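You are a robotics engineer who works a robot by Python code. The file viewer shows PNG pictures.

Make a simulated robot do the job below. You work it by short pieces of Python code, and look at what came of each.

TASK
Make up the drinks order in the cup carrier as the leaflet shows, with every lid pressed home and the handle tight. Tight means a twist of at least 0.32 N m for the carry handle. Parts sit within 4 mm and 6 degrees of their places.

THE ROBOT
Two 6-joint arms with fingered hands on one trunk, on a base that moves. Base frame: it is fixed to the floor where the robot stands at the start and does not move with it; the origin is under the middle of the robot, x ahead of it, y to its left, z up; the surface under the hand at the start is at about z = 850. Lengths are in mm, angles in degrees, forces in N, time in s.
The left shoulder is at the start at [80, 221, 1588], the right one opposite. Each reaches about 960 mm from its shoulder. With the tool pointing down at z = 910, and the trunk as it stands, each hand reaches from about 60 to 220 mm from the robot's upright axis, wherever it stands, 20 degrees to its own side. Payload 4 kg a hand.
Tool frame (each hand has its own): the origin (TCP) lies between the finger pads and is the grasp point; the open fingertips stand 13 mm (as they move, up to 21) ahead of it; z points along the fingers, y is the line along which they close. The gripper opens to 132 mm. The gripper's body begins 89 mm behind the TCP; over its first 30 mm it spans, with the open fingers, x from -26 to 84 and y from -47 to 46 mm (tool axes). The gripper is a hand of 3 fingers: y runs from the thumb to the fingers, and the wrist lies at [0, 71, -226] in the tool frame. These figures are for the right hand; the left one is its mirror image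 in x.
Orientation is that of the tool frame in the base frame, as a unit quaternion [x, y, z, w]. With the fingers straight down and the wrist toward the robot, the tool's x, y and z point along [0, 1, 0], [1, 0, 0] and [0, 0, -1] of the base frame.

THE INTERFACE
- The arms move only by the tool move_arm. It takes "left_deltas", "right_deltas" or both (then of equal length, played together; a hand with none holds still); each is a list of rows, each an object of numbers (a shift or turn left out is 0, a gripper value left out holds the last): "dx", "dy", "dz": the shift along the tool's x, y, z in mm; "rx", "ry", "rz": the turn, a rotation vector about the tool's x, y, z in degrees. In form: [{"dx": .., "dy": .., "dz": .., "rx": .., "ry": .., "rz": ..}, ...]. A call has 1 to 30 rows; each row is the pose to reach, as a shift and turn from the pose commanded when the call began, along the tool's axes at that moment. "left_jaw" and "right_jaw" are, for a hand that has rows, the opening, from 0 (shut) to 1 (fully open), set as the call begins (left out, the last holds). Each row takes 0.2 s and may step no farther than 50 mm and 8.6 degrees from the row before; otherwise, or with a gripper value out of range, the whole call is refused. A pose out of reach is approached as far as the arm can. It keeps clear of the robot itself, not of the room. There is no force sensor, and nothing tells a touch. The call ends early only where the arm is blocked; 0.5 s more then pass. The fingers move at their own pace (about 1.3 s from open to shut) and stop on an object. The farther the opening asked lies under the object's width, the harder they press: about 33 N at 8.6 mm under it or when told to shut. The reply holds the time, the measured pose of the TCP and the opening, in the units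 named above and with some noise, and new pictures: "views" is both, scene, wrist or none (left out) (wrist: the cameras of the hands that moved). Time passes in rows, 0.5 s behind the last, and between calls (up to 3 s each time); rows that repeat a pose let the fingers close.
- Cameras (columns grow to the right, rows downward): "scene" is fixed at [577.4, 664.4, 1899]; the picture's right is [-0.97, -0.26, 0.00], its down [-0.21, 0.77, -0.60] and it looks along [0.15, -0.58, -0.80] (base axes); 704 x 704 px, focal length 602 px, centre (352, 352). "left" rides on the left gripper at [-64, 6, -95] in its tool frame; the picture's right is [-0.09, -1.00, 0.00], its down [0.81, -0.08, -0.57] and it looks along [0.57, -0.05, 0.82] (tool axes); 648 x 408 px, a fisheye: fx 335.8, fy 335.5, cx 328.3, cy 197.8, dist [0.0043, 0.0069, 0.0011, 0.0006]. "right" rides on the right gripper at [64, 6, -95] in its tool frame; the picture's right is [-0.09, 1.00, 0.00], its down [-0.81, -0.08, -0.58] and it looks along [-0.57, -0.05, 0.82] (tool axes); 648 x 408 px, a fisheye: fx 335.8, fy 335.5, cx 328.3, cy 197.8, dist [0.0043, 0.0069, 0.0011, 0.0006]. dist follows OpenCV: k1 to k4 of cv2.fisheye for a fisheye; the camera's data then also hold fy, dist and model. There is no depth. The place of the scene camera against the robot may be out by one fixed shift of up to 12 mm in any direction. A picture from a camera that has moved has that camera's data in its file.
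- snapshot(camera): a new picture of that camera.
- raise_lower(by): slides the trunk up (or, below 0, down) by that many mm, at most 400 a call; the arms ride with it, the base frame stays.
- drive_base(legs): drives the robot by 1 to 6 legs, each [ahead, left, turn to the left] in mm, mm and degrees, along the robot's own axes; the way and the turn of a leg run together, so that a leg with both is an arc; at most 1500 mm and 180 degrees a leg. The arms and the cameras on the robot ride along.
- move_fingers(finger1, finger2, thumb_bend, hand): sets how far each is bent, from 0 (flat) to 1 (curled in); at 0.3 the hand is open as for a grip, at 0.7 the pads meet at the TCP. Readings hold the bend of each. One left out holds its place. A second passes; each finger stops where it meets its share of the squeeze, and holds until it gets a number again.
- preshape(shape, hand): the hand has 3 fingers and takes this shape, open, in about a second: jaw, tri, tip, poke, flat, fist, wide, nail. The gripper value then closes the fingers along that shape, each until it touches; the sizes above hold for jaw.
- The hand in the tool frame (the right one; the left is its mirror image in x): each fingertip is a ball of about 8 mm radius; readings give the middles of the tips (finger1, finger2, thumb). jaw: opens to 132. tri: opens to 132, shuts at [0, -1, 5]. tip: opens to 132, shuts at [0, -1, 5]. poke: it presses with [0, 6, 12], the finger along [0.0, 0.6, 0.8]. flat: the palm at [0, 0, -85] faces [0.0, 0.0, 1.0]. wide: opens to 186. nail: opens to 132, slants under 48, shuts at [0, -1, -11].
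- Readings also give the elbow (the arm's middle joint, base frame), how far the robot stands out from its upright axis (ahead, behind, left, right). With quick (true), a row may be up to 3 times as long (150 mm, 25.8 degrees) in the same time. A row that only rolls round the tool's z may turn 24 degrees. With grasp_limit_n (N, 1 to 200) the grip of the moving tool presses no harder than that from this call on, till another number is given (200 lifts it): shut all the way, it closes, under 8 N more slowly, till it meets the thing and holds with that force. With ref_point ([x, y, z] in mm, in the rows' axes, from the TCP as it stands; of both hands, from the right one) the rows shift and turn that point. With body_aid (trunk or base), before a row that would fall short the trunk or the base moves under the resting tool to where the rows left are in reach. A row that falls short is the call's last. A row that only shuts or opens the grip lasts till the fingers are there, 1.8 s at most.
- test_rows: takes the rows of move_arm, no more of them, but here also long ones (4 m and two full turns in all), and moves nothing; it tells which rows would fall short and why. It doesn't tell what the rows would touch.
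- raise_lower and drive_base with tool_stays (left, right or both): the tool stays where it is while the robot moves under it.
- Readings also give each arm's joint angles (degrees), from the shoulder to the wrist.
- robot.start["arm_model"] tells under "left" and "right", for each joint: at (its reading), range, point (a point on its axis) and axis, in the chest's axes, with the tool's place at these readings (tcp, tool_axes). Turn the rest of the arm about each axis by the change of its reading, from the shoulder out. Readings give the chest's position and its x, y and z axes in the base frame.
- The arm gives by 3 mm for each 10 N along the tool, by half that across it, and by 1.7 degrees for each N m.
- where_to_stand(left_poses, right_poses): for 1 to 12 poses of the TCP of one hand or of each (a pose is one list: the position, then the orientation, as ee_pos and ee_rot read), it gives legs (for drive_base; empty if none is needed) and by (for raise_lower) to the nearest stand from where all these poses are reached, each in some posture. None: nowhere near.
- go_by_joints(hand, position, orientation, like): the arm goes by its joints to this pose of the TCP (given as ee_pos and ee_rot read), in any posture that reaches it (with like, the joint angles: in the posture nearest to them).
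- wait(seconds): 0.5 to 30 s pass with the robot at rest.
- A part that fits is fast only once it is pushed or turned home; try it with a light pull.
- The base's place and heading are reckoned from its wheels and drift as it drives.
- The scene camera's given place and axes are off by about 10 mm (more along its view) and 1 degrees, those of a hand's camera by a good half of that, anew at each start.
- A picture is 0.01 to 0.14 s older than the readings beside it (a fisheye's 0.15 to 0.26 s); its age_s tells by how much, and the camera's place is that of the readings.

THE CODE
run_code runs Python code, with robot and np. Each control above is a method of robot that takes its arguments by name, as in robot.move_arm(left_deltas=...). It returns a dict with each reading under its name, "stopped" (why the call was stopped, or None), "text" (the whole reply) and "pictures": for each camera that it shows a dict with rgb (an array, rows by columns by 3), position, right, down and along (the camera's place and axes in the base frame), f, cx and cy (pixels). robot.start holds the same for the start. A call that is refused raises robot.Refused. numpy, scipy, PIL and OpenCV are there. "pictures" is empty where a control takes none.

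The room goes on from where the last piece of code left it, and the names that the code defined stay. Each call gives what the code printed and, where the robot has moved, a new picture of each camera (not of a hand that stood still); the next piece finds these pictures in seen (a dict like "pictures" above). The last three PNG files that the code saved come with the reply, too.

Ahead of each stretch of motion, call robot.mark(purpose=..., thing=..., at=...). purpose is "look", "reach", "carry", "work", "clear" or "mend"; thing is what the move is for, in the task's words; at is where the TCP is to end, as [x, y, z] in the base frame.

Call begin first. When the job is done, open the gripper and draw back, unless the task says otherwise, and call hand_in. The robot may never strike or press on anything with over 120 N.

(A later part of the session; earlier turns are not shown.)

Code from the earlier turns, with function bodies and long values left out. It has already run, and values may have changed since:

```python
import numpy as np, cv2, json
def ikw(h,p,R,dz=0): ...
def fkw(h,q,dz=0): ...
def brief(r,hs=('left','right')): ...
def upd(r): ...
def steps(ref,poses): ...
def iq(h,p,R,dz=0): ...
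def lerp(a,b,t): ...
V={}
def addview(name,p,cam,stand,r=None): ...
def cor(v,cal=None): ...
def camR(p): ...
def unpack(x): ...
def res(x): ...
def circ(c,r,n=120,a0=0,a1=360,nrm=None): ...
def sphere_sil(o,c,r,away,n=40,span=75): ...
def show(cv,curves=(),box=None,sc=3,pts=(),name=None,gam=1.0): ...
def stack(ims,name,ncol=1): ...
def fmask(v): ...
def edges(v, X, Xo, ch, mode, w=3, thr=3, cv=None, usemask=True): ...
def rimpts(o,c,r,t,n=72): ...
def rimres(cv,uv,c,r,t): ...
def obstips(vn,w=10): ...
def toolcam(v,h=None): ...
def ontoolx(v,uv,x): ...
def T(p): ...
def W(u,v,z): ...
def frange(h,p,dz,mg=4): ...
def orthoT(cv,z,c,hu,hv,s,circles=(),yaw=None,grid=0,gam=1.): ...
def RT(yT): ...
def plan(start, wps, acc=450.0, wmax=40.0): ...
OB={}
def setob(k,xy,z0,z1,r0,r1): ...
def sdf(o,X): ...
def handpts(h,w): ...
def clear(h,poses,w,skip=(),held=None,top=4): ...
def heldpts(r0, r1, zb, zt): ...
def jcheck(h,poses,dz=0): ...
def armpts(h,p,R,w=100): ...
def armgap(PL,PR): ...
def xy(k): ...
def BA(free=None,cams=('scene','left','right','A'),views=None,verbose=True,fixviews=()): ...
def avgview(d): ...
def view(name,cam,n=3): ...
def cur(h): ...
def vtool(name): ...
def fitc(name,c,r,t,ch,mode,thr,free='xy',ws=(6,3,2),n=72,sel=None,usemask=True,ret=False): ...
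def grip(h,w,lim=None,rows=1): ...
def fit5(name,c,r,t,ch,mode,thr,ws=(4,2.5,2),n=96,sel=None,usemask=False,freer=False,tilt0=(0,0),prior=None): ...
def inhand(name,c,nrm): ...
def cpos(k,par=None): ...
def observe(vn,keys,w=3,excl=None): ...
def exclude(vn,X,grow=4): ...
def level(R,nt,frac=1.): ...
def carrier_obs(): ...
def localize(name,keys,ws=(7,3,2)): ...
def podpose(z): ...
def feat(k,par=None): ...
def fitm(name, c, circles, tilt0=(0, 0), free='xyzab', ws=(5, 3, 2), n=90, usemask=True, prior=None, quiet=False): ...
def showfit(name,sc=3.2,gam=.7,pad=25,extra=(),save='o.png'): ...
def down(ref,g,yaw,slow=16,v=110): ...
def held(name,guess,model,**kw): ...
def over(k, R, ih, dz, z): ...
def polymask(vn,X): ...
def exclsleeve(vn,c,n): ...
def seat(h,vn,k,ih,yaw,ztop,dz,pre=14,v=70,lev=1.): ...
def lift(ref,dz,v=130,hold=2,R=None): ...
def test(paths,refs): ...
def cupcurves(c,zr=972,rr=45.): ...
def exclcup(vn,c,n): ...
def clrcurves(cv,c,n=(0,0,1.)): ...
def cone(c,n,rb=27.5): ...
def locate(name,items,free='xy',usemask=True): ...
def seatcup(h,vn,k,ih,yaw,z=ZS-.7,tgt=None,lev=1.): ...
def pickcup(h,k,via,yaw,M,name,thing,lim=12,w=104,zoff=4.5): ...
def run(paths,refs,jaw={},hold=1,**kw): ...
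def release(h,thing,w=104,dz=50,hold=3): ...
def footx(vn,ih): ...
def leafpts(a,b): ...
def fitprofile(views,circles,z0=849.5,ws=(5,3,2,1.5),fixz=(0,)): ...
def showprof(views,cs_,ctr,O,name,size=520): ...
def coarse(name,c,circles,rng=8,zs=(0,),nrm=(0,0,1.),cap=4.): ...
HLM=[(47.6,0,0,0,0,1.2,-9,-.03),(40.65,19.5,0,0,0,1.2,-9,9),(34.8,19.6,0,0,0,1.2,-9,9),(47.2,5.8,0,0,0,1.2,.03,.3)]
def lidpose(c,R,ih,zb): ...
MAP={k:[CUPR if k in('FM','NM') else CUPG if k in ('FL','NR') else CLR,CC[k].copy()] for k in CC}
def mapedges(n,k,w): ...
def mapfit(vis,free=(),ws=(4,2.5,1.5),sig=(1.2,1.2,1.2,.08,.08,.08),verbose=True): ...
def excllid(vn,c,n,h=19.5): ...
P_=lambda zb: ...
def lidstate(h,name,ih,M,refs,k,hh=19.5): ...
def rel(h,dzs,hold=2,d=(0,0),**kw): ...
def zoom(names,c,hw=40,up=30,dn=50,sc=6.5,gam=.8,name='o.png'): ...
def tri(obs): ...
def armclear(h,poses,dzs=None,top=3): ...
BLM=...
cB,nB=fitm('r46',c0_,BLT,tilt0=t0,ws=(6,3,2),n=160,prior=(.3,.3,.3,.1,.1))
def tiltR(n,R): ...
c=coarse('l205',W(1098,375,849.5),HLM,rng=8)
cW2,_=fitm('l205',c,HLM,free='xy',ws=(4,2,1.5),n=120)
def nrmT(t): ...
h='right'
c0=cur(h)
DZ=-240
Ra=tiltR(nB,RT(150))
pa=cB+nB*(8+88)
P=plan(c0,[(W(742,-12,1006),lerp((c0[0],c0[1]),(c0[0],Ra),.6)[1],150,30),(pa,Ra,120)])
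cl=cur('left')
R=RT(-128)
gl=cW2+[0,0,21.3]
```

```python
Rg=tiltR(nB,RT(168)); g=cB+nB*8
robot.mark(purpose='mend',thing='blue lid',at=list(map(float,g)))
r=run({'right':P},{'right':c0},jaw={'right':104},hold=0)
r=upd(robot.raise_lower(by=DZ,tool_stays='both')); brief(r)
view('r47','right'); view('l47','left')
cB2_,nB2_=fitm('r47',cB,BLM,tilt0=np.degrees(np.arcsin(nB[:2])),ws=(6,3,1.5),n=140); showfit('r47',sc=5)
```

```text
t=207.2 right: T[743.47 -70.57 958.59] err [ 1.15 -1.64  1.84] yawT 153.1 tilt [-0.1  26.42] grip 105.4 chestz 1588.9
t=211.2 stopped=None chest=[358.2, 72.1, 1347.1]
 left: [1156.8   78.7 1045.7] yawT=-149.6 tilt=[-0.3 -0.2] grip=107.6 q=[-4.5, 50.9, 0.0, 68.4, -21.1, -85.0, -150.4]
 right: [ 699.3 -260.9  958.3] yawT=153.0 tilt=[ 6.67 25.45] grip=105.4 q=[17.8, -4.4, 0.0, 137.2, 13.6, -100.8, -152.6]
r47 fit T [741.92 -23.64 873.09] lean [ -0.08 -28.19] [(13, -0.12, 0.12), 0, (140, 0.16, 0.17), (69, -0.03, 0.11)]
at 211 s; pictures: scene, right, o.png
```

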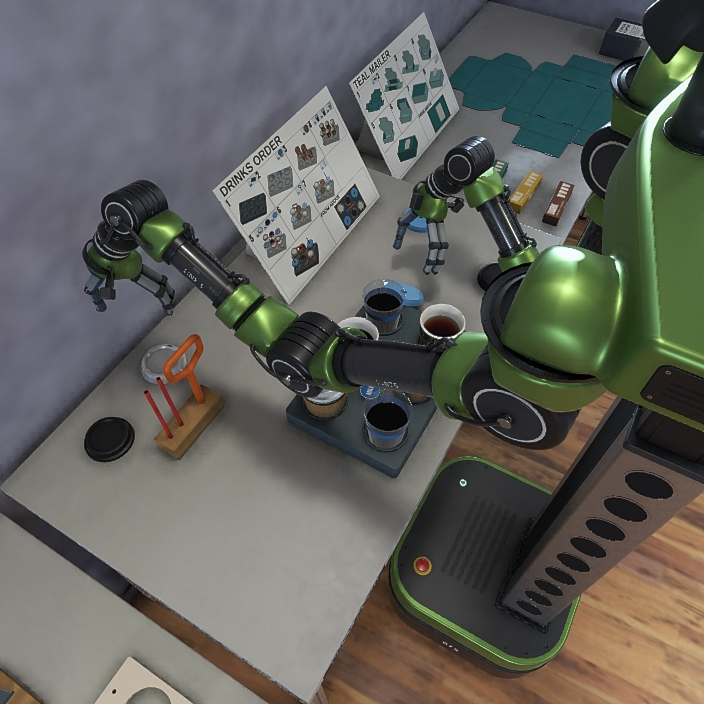

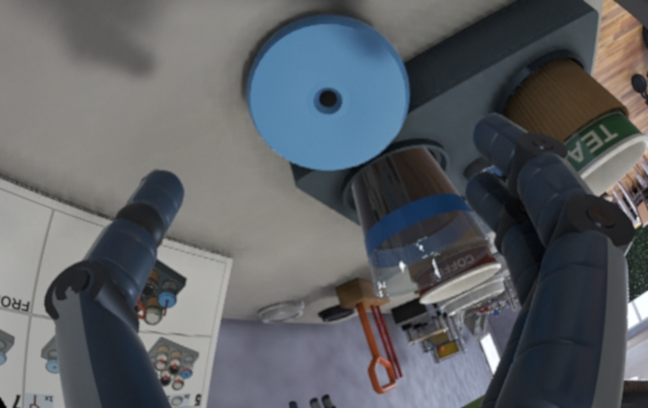

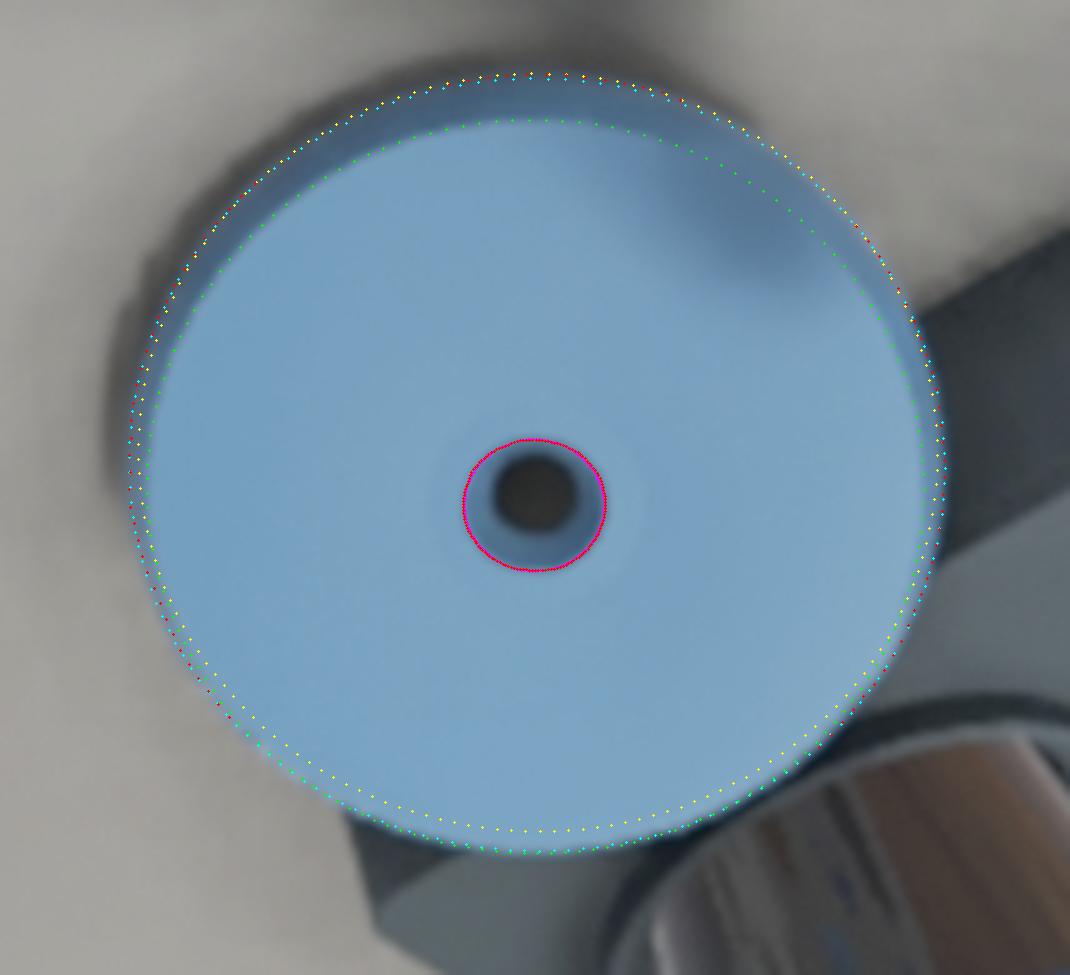

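```python
cBn,_=fitm('r47',cB,BLM,tilt0=np.degrees(np.arcsin(nB[:2])),free='xyz',ws=(4,2,1.5),n=140)
cW,_=fitm('l47',cW2,HLM,free='xy',ws=(4,2,1.5),n=120)
rr=vtool('r47'); rl=vtool('l47')
Rg=tiltR(nB,RT(168.5)); g=cBn+nB*8.0; Rl=RT(-128); gl=cW+[0,0,21.3]
PR=plan(rr,[(g+nB*35,Rg,90,10),(g+nB*10,Rg,50,0),(g,Rg,25)])
PL=plan(rl,[(gl+[0,0,60],Rl,150,10),(gl+[0,0,16],Rl,110,6),(gl,Rl,45)])
print(len(PR),len(PL),jcheck('right',PR),jcheck('left',PL)); print(clear('right',PR,102),clear('left',PL,108,skip=('W2',)),armclear('left',PL),armclear('right',PR),armgap(PL,PR))
print(test({'left':PL,'right':PR},{'left':rl,'right':rr}))
```

```text
r47 fit T [741.87 -23.74 872.89] lean [  0.19 -26.55] [(23, -0.36, 0.36), (15, 0.78, 0.78), (140, 0.21, 0.22), (61, -0.03, 0.17)]
l47 fit T [1095.83  373.75  849.5 ] lean [0. 0.] [(21, 0.11, 0.22), (104, -0.21, 0.47), (120, -0.41, 0.44), (44, -0.37, 0.46)]
9 9 margin 3 maxstep 5 elbow z 970 q [  13.  -13.    0.  129.   23.  -79. -168.] margin 24 maxstep 7 elbow z 1133 q [  -6.   51.    0.   39.  -35.  -69. -115.]
{'carrier': 3, 'table': 13, 'ringFR': 38, 'cFR': 49} {'table': 9, 'wall': 40, 'handle': 59, 'block': 82} {'handle': 31, 'wall': 78, 'cFL': 98} {'cFR': 96, 'cNR': 111, 'slNR': 122} 329
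ok
at 211 s; pictures: scene
```

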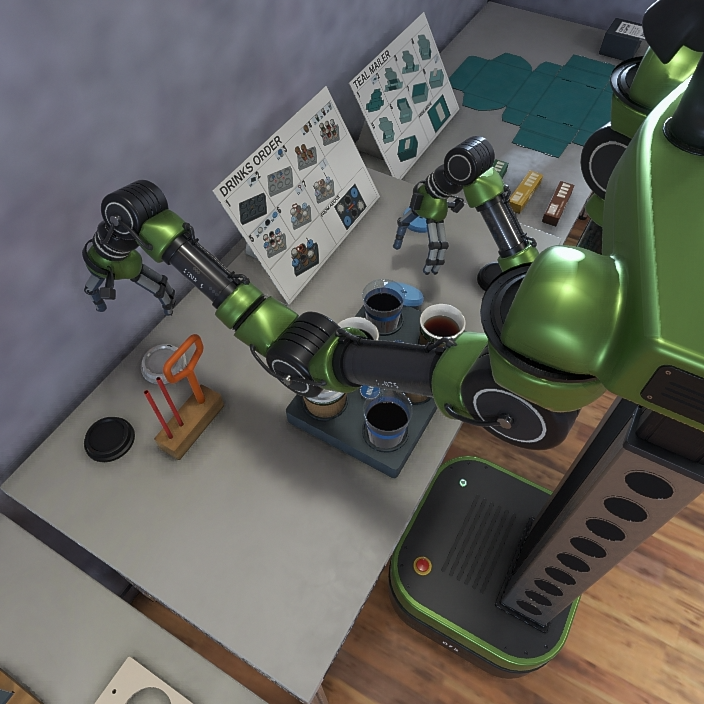

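```python
robot.mark(purpose='reach',thing='blue lid and white lid',at=list(map(float,g)))
r=run({'left':PL,'right':PR},{'left':rl,'right':rr},hold=3)
view('r48','right'); view('l48','left')
ihR,c,nn=held('r48',(np.array([0,0,8.]),np.array([0,0,-1.])),BLM,ws=(5,2.5,1.5),n=140); showfit('r48',sc=3.2,pad=70,save='a.png')
ihL,c,nn=held('l48',(np.array([0,0,21.3]),np.array([0,0,-1.])),HLM,ws=(5,2.5,1.5),n=140); showfit('l48',sc=3.2,pad=70,save='b.png')
print(r['right_fingertips'],r['left_fingertips'],r['right_joint angles'])
```

```text
t=213.7 left: T[1097.35  373.99  870.51] err [ 1.51  0.24 -0.29] yawT -128.2 tilt [-0.07  0.01] grip 107.6 chestz 1347.1
t=213.7 right: T[741.64 -26.28 879.72] err [-0.22  1.18 -0.25] yawT 169.7 tilt [ 0.17 26.79] grip 105.4 chestz 1347.1
r48 fit T [740.75 -23.37 873.56] lean [ -0.21 -27.54] [(23, 0.08, 0.1), (60, -0.09, 0.14), (140, 0.26, 0.34), (35, -0.22, 0.33)]
  in hand [0.48 0.83 6.81] [ 0.84 -0.13]
l48 fit T [1096.39  373.7   849.98] lean [0.4  0.05] [(29, 0.21, 0.24), (132, -0.07, 0.27), (128, -0.09, 0.26), (24, -0.17, 0.28)]
  in hand [-0.55  0.81 20.53] [ 0.22 -0.25]
[[12.0, 60.0, 6.7], [-11.5, 60.0, 4.1], [-0.2, -61.5, 4.8]] [[-12.6, 60.8, 5.2], [12.3, 62.0, 4.6], [-0.5, -62.4, 4.9]] [13.7, -14.2, 0.0, 129.3, 22.9, -78.7, -168.8]
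at 214 s; pictures: scene, right, left, a.png, b.png
```

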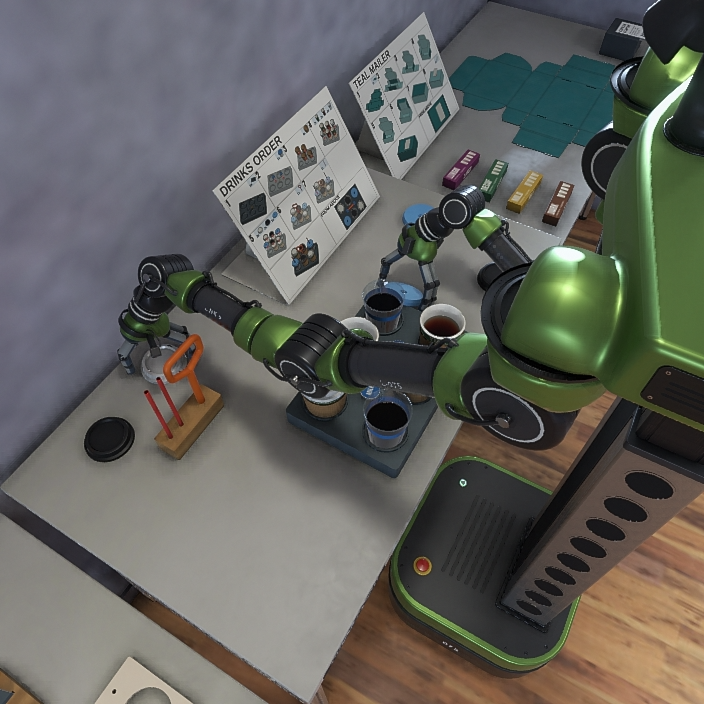

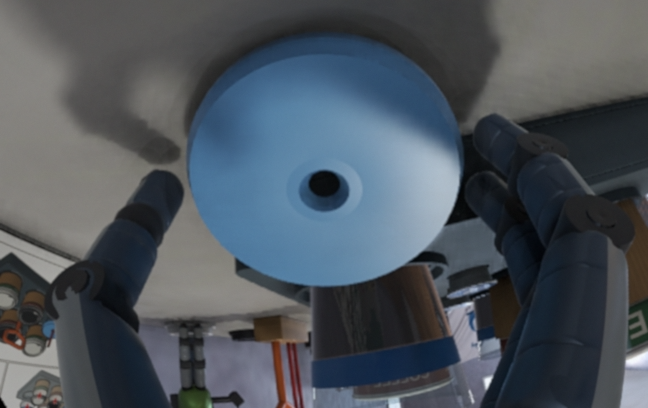

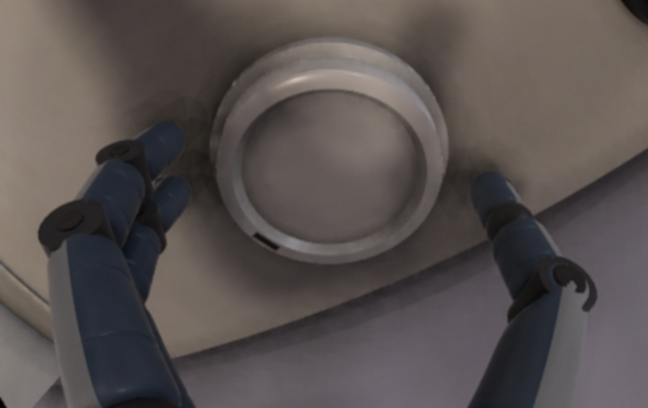

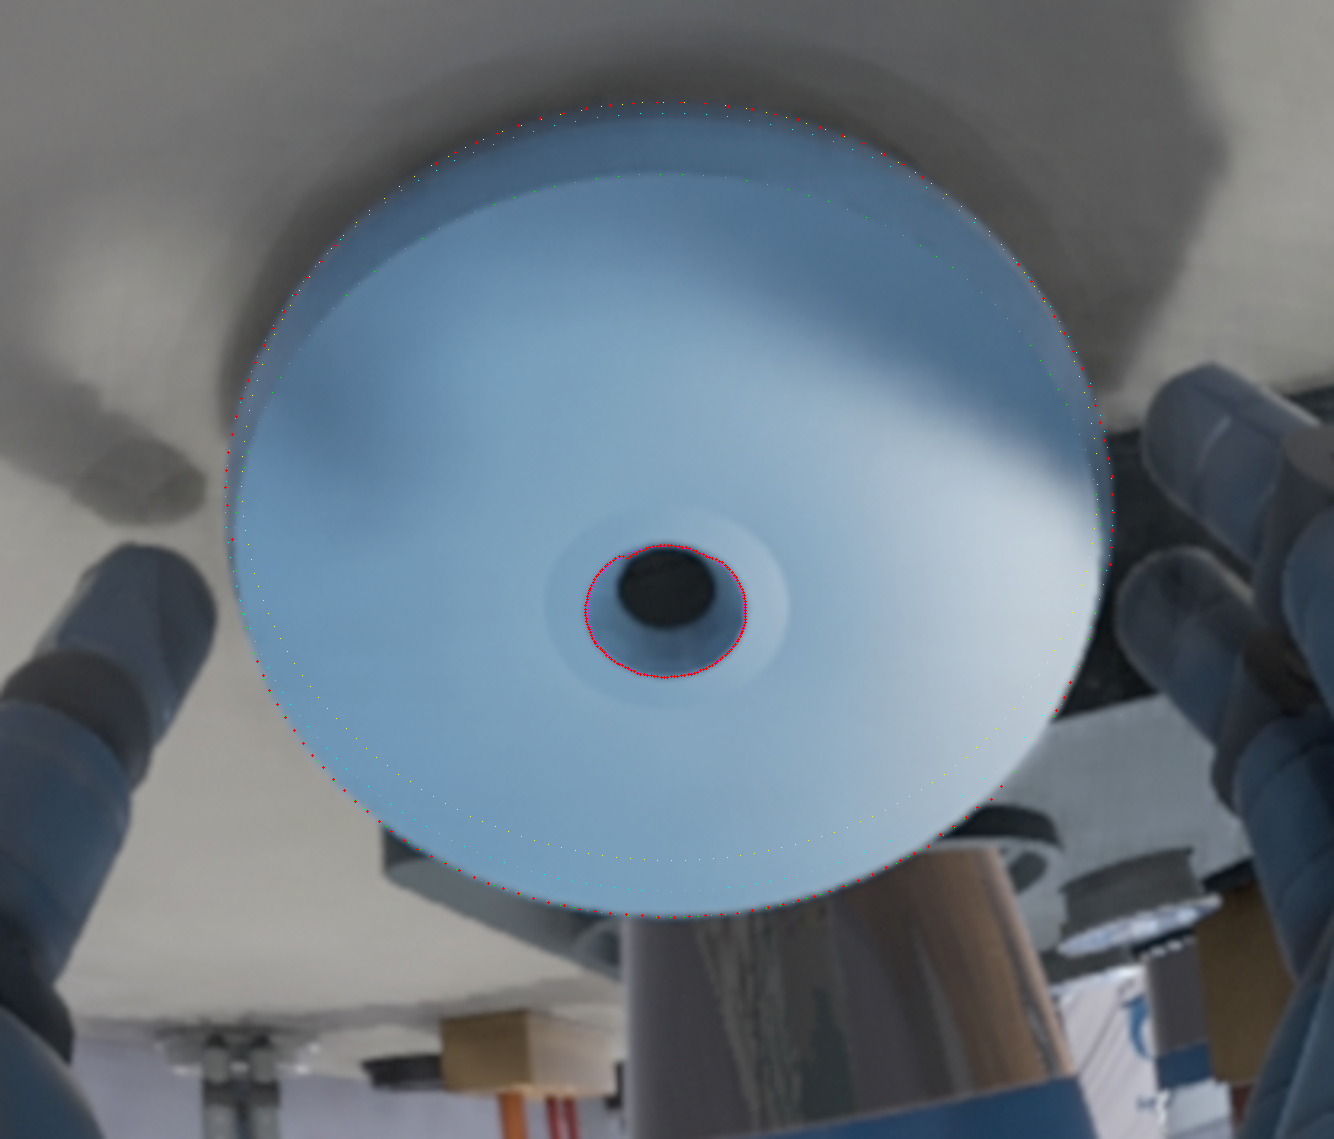

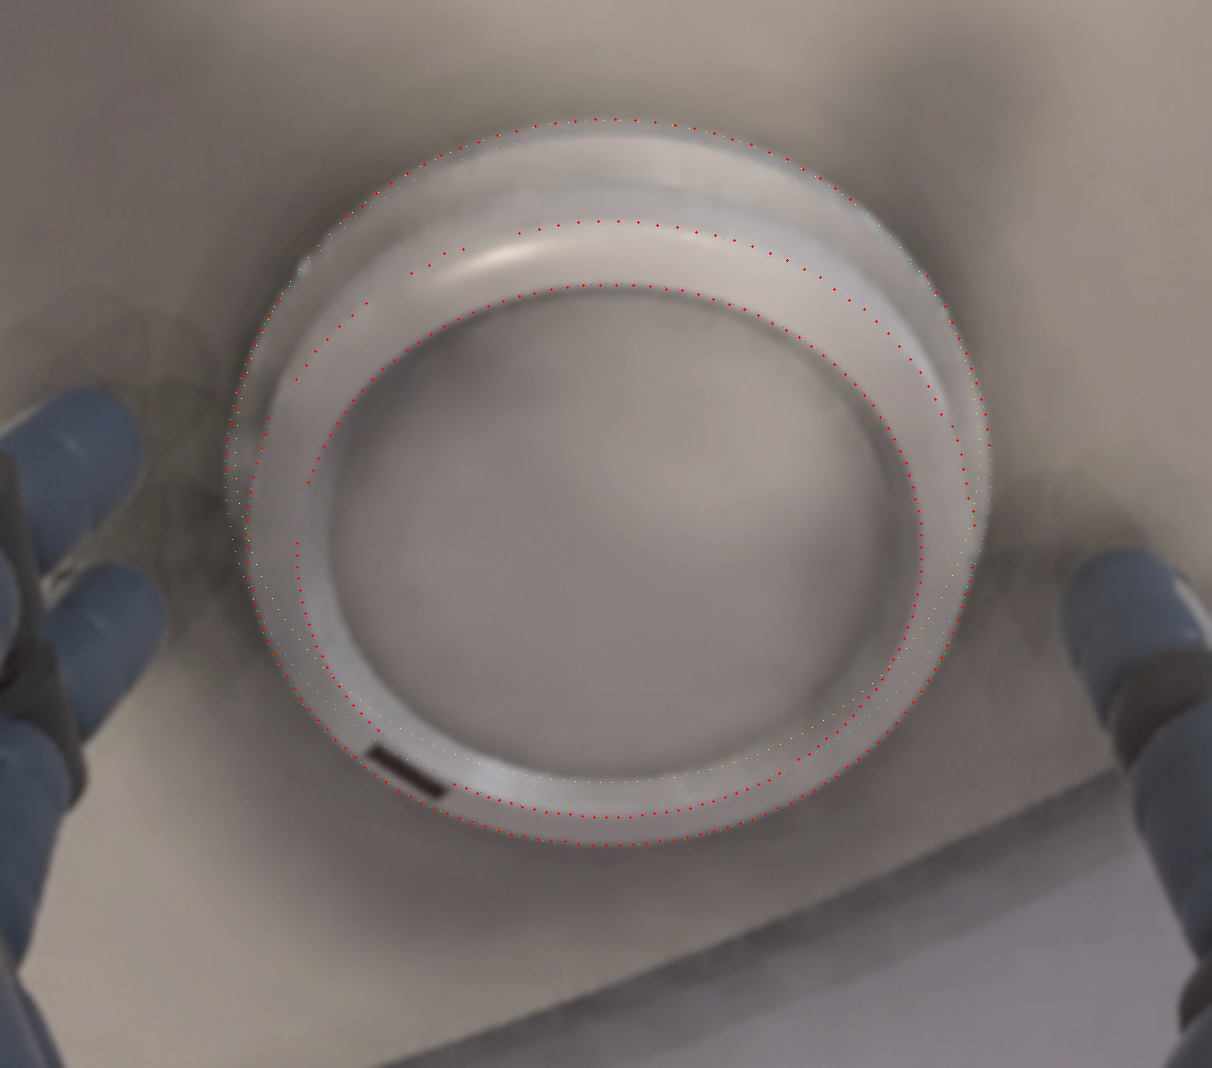

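```python
r=upd(robot.move_arm(right_deltas=[{'dz':-1.5,'dx':.4}],left_deltas=[{'dz':-.7}]))
r=upd(robot.move_arm(right_deltas=[{}]*3,left_deltas=[{}]*3,right_jaw=0,left_jaw=0,grasp_limit_n=12))
print(r['time'],r['right_grip_width'],r['left_grip_width'],r['right_fingertips'],r['left_fingertips'])
view('r49','right'); view('l49','left')
ihR,c,nn=held('r49',ihR,BLM,ws=(5,2.5,1.5),n=140); showfit('r49',sc=3.2,pad=70,save='a.png')
ihL,c,nn=held('l49',ihL,HLM,ws=(5,2.5,1.5),n=140)
```

```text
216.4 85.4 72.7 [[12.5, 49.5, 5.8], [-12.0, 50.3, 4.9], [-0.8, -53.9, 4.0]] [[-12.2, 43.6, 5.1], [11.9, 43.1, 5.4], [0.3, -47.9, 4.2]]
r49 fit T [743.23 -24.72 873.51] lean [ -0.75 -27.03] [(24, 0.02, 0.11), (57, -0.08, 0.12), (138, 0.38, 0.4), (22, -0.27, 0.32)]
  in hand [ 0.56 -1.04  6.65] [0.42 0.52]
l49 fit T [1096.14  375.38  850.32] lean [ 0.25 -0.28] [(30, 0.11, 0.15), (100, -0.01, 0.27), (112, -0.09, 0.24), (17, -0.17, 0.28)]
  in hand [-0.46 -1.27 21.25] [0.31 0.03]
at 216 s; pictures: scene, right, left, a.png
```

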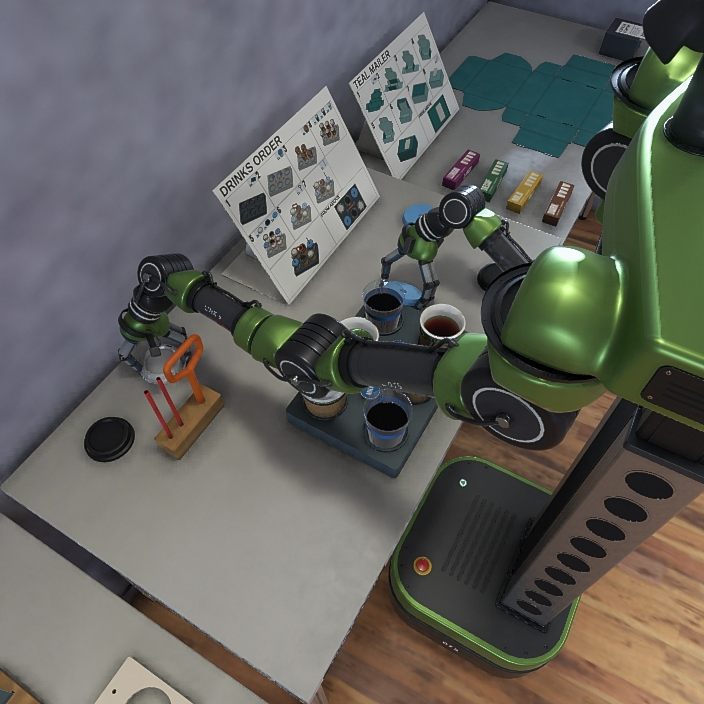

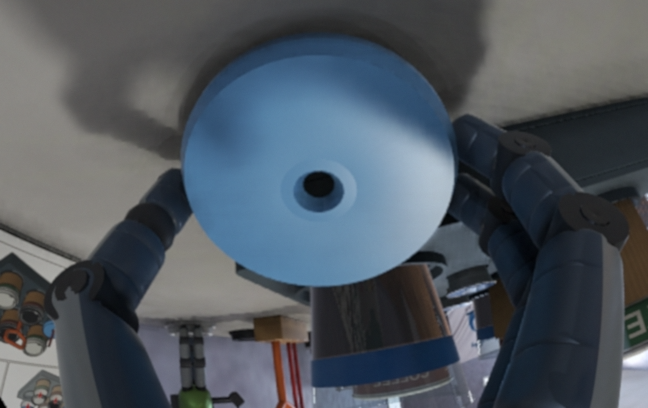

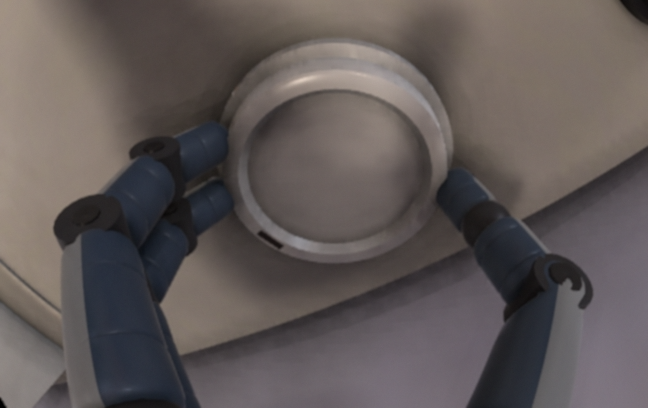

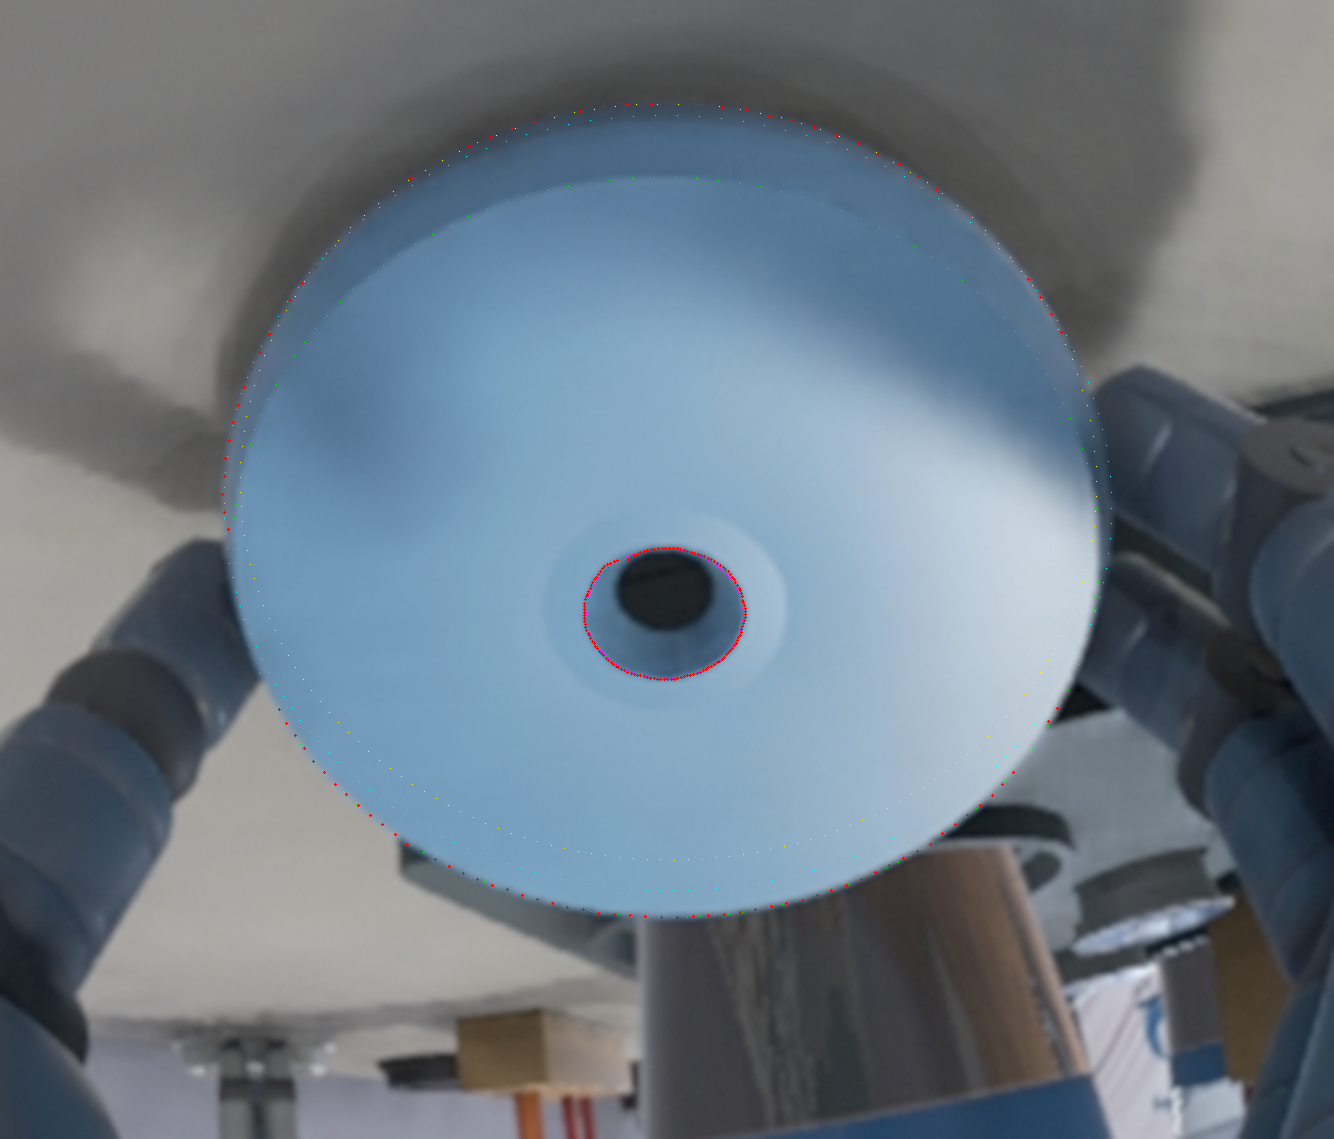

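```python
rr=vtool('r49'); rl=vtool('l49'); OB.pop('W2',None)
HLB=heldpts(47.3,44,6.7,-7); HLW=heldpts(47.6,41,21.3,1.8)
R2=tiltR(nrmT(20),RT(146)); p2=rr[0]+nB*50
PR=plan(rr,[(rr[0]+nB*18,rr[1],60,8),(p2,R2,90)]); PL=plan(rl,[(rl[0]+[0,0,10],rl[1],30)])
print(len(PR),jcheck('right',PR),clear('right',PR[2:],85,held=HLB),[[(q.round(),round(m)) for q,m in ikw('right',p2,R2,dz) if q[5]<0] for dz in (120,240)])
robot.mark(purpose='carry',thing='blue lid and white lid',at=list(map(float,lidpose(MAP['NL'][1],RT(152),ihR,964))))
r=run({'left':PL,'right':PR},{'left':rl,'right':rr},hold=2)
view('r50','right'); ihR,c,nn=held('r50',ihR,BLM,ws=(5,2.5,1.5),n=140); print(r['right_fingertips'])
```

```text
6 margin 3 maxstep 7 elbow z 970 q [   7.   -8.    0.  135.   -1.  -95. -147.] {'carrier': 24, 'cFR': 25, 'ringFR': 32, 'table': 32} [[(array([   7.,  -15.,    0.,  120.,   -1.,  -73., -147.]), 25)], [(array([   7.,  -14.,    0.,  100.,   -1.,  -53., -146.]), 26)]]
t=218.3 left: T[1096.28  373.53  881.55] err [ 0.56 -0.54 -0.02] yawT -128.2 tilt [-0.08  0.04] grip 72.7 chestz 1347.1
t=218.3 right: T[741.25 -51.12 924.92] err [-1.03 -0.69  0.93] yawT 147.7 tilt [-0.2  19.49] grip 85.5 chestz 1347.1
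r50 fit T [741.79 -49.85 918.21] lean [ -0.25 -19.27] [(25, 0.13, 0.15), (60, -0.06, 0.09), (137, 0.44, 0.47), (20, -0.47, 0.47)]
  in hand [ 0.59 -1.08  6.74] [0.05 0.51]
[[12.5, 49.5, 5.8], [-12.0, 50.3, 4.9], [-0.8, -53.9, 4.0]]
at 218 s; pictures: scene, right, left
```

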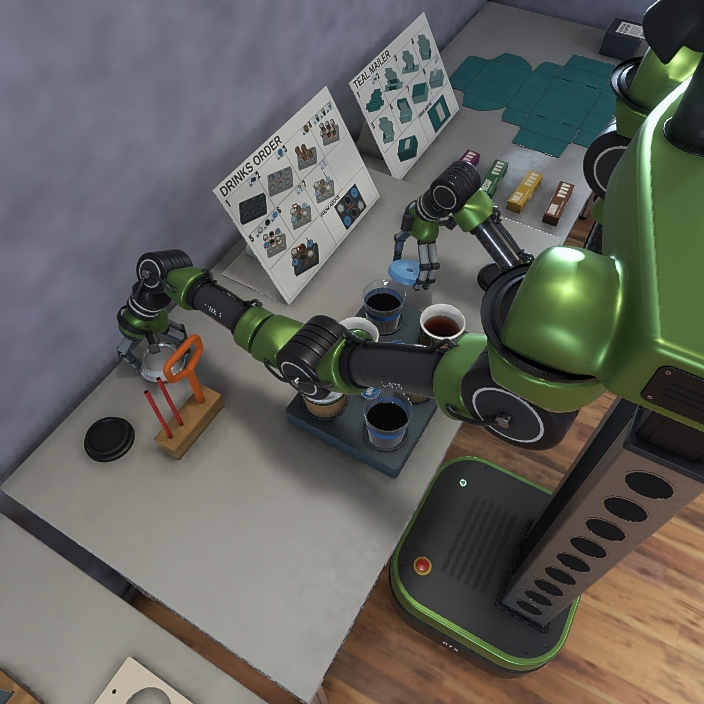

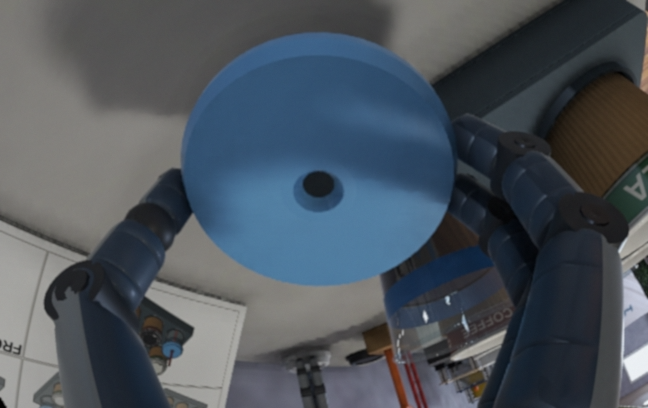

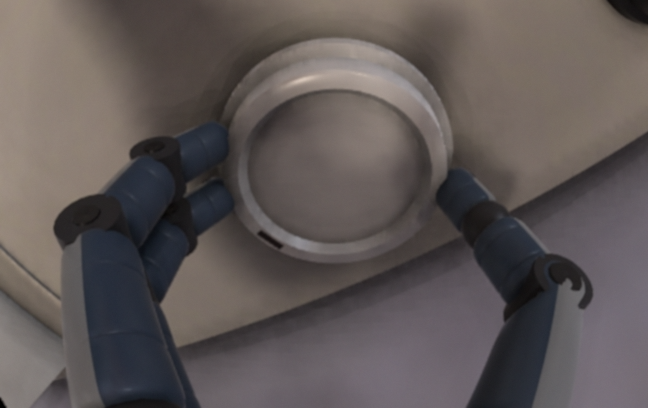

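```python
r=upd(robot.raise_lower(by=240,tool_stays='right')); brief(r)
view('r51','right'); ihR,c,nn=held('r51',ihR,BLM,ws=(5,2.5,1.5),n=140)
h='right'; c0=vtool('r51'); yw=152; R1=level(RT(yw),ihR[1],.7); g=lidpose(MAP['NL'][1],R1,ihR,991)
P=plan(c0,[(W(728,-52,1012),RT(143),150,35),(W(672,110,1016),RT(146),190,70),(g+[0,0,10],R1,170,8),(g,R1,60)],acc=350)
print(len(P),jcheck(h,P),clear(h,P,85,held=HLB,top=6),armgap([cur('left')],P),test({h:P},{h:c0}))
```

```text
t=222.4 stopped=None chest=[358.5, 70.3, 1586.7]
 left: [1154.1   77.1 1120.3] yawT=-128.2 tilt=[0.05 0.1 ] grip=72.7 q=[-6.4, 48.5, 0.0, 44.7, -34.8, -72.4, -117.8]
 right: [ 703.8 -242.   923.7] yawT=147.5 tilt=[ 4.87 18.92] grip=85.4 q=[7.4, -15.0, 0.0, 100.6, -0.9, -53.1, -146.8]
r51 fit T [742.85 -49.71 917.4 ] lean [ -0.29 -19.39] [(25, 0.11, 0.14), (60, -0.07, 0.11), (138, 0.32, 0.39), (20, -0.39, 0.39)]
  in hand [ 0.39 -1.21  6.86] [0.22 0.58]
17 margin 13 maxstep 9 elbow z 1210 q [ -69.    5.    0.   92.  -40. -101.  -89.] {'cNL': 15, 'cFR': 27, 'cNM': 29, 'cNR': 31, 'cFM': 31, 'cFL': 37} 98 ok
at 222 s; pictures: scene, left
```

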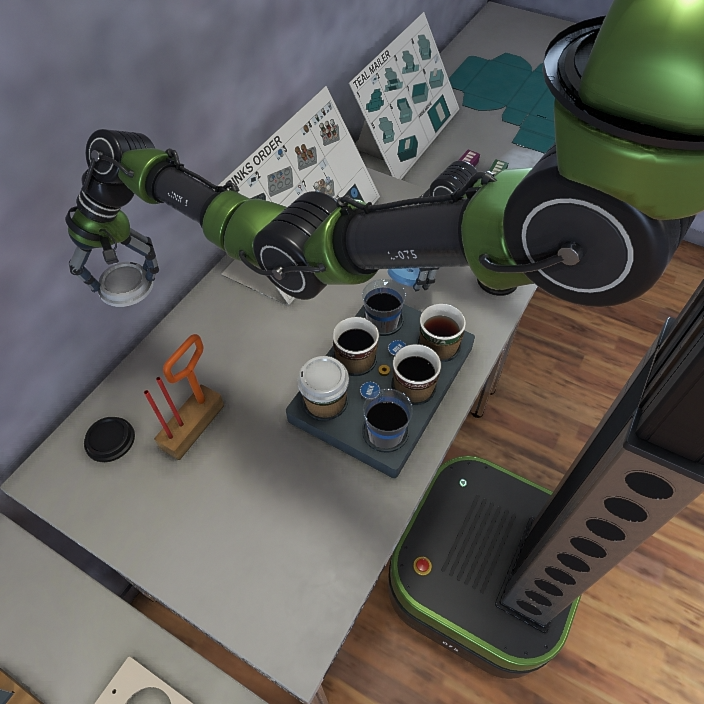

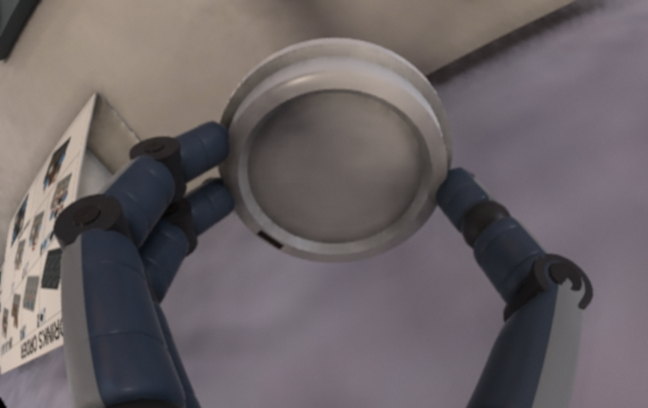

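```python
robot.mark(purpose='carry',thing='blue lid',at=list(map(float,lidpose(MAP['NL'][1],R1,ihR,964))))
r=run({h:P},{h:c0},hold=3)
view('r52','right'); view('s52','scene')
if r['right_grip_width']>70:
    ihR,c,nn=held('r52',ihR,BLM,ws=(4,2,1.5),n=140); excllid('r52',c,nn,13.7)
    mapfit({'r52':['NM','m1','FM']})
show(cor(V['r52']),[circ(MAP[k][1],44,120) for k in ('NL','FM','NM')]+[circ(MAP['m1'][1],18.3,60),circ(MAP['nut'][1],11,40)],None,2.6,name='o.png')
```

```text
t=227.0 right: T[608.64 300.18 999.22] err [-1.04  1.1   1.34] yawT 151.8 tilt [-0.13  0.23] grip 85.0 chestz 1586.2
r52 fit T [609.58 299.43 992.01] lean [-1.27  0.16] [(25, 0.09, 0.11), (60, -0.08, 0.12), (97, 0.4, 0.42), (16, -0.33, 0.35)]
  in hand [ 0.23 -1.21  7.2 ] [0.32 1.42]
r52 [-0.07  0.8  -0.07] [-0.21 -0.12  0.09] [('NM', 19, 0.39), ('m1', 33, 0.26), ('FM', 39, 0.22)]
at 227 s; pictures: scene, right, o.png
```

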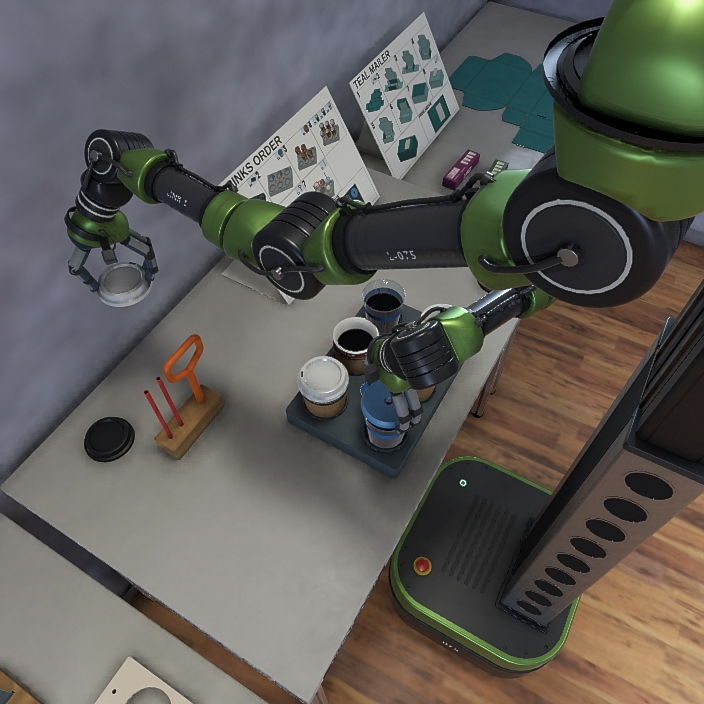

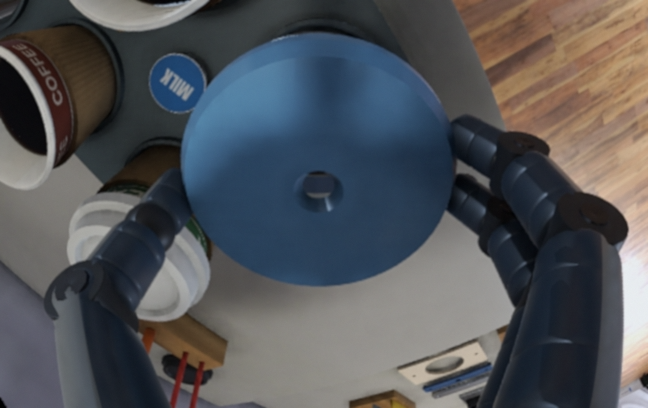

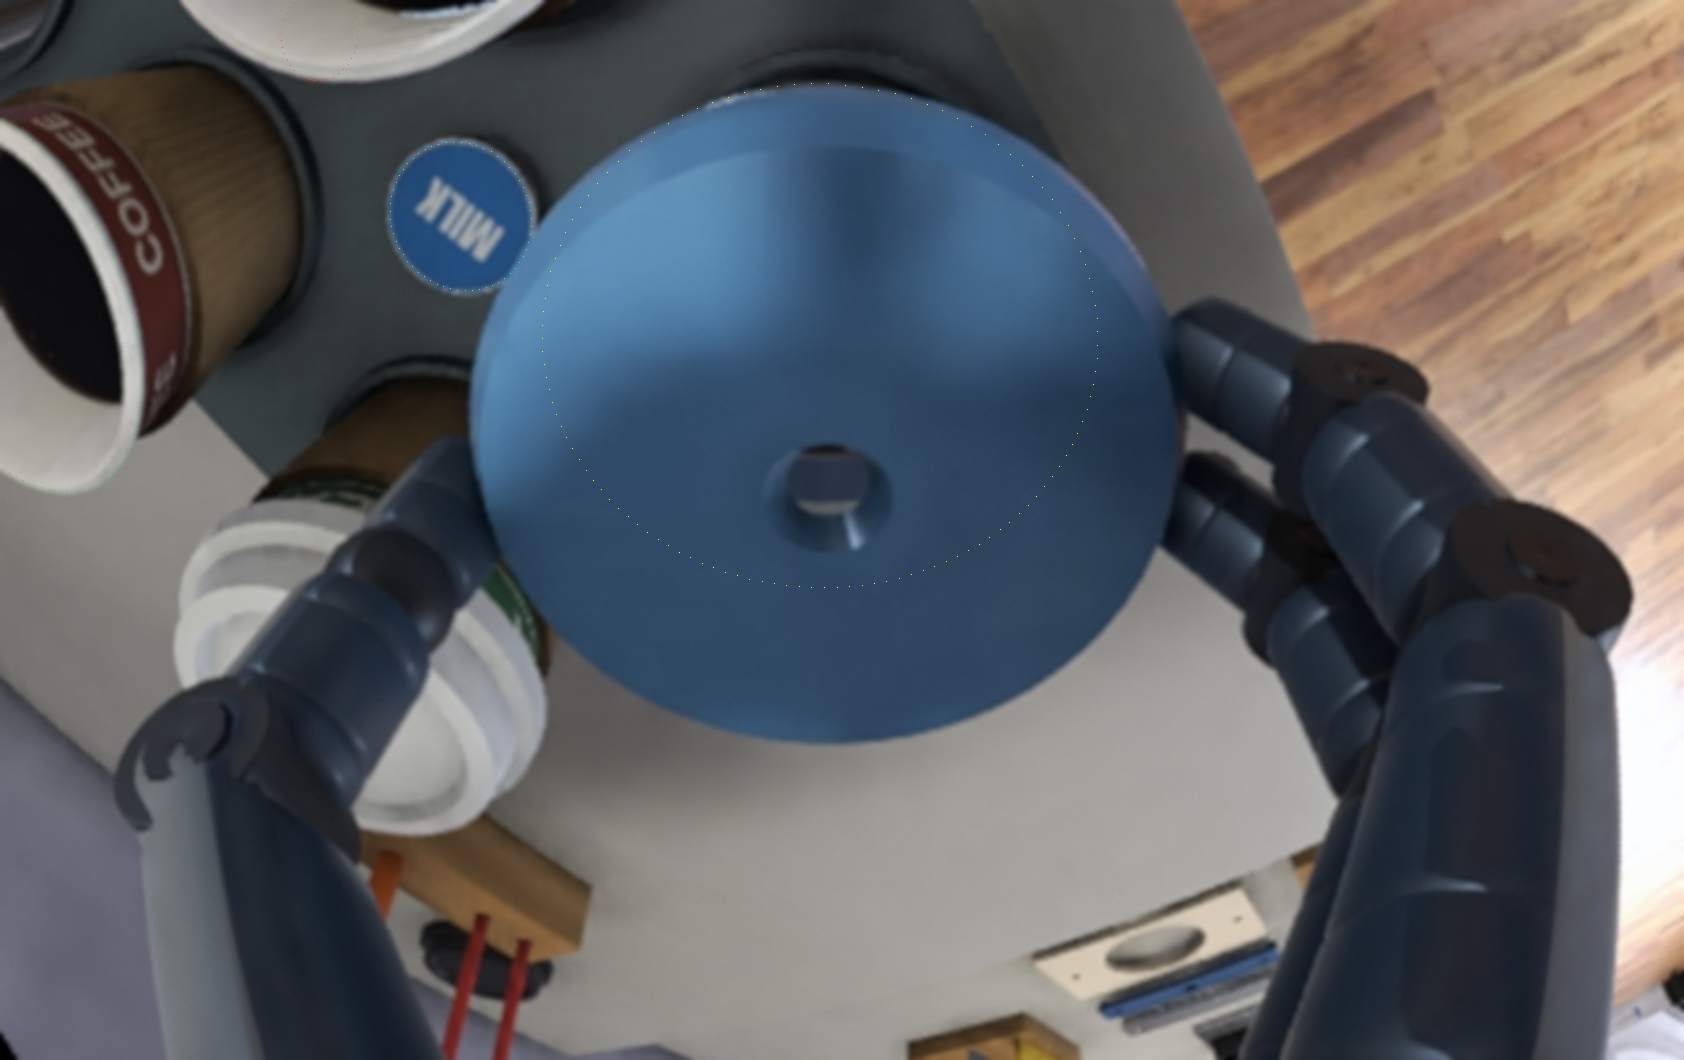

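```python
print(T(MAP['NL'][1]),T(MAP['FR'][1]))
old={k:MAP[k][1].copy() for k in ('NL','FR')}
V['b1h'].pop('excl',None)
mapfit({'b1h':['NM','m1','FM','NL'],'r46':['nut','m1','m2','NM','FR'],'s205':['NL']},free=('NL','FR'))
a=show(cor(V['b1h']),[circ(MAP['NL'][1],44.2,160),circ(MAP['NL'][1]+[0,0,-21.2],40.3,120)],(205,15,445,235),6,gam=.7,name='a.png')
b=show(cor(V['r46']),[circ(MAP['FR'][1],44.2,160),circ(MAP['FR'][1]+[0,0,-21.2],40.3,120)],(205,10,445,230),6,gam=.7,name='b.png')
```

```text
[610.51 298.17 968.51] [742.47  69.09 968.51]
NL [610.57 298.11 967.99]
FR [742.77  68.45 968.15]
b1h [ 0.84  0.85 -0.09] [-0.23 -0.07  0.1 ] [('NM', 19, 0.4), ('m1', 44, 0.24), ('FM', 45, 0.18), ('NL', 26, 0.18), ('NL', 34, 0.11)]
r46 [0.93 0.2  0.99] [-0.18 -0.01 -0.05] [('nut', 12, 0.12), ('m1', 33, 0.17), ('m2', 44, 0.15), ('NM', 40, 0.17), ('FR', 29, 0.27), ('FR', 43, 0.22)]
at 227 s; pictures: a.png, b.png
```

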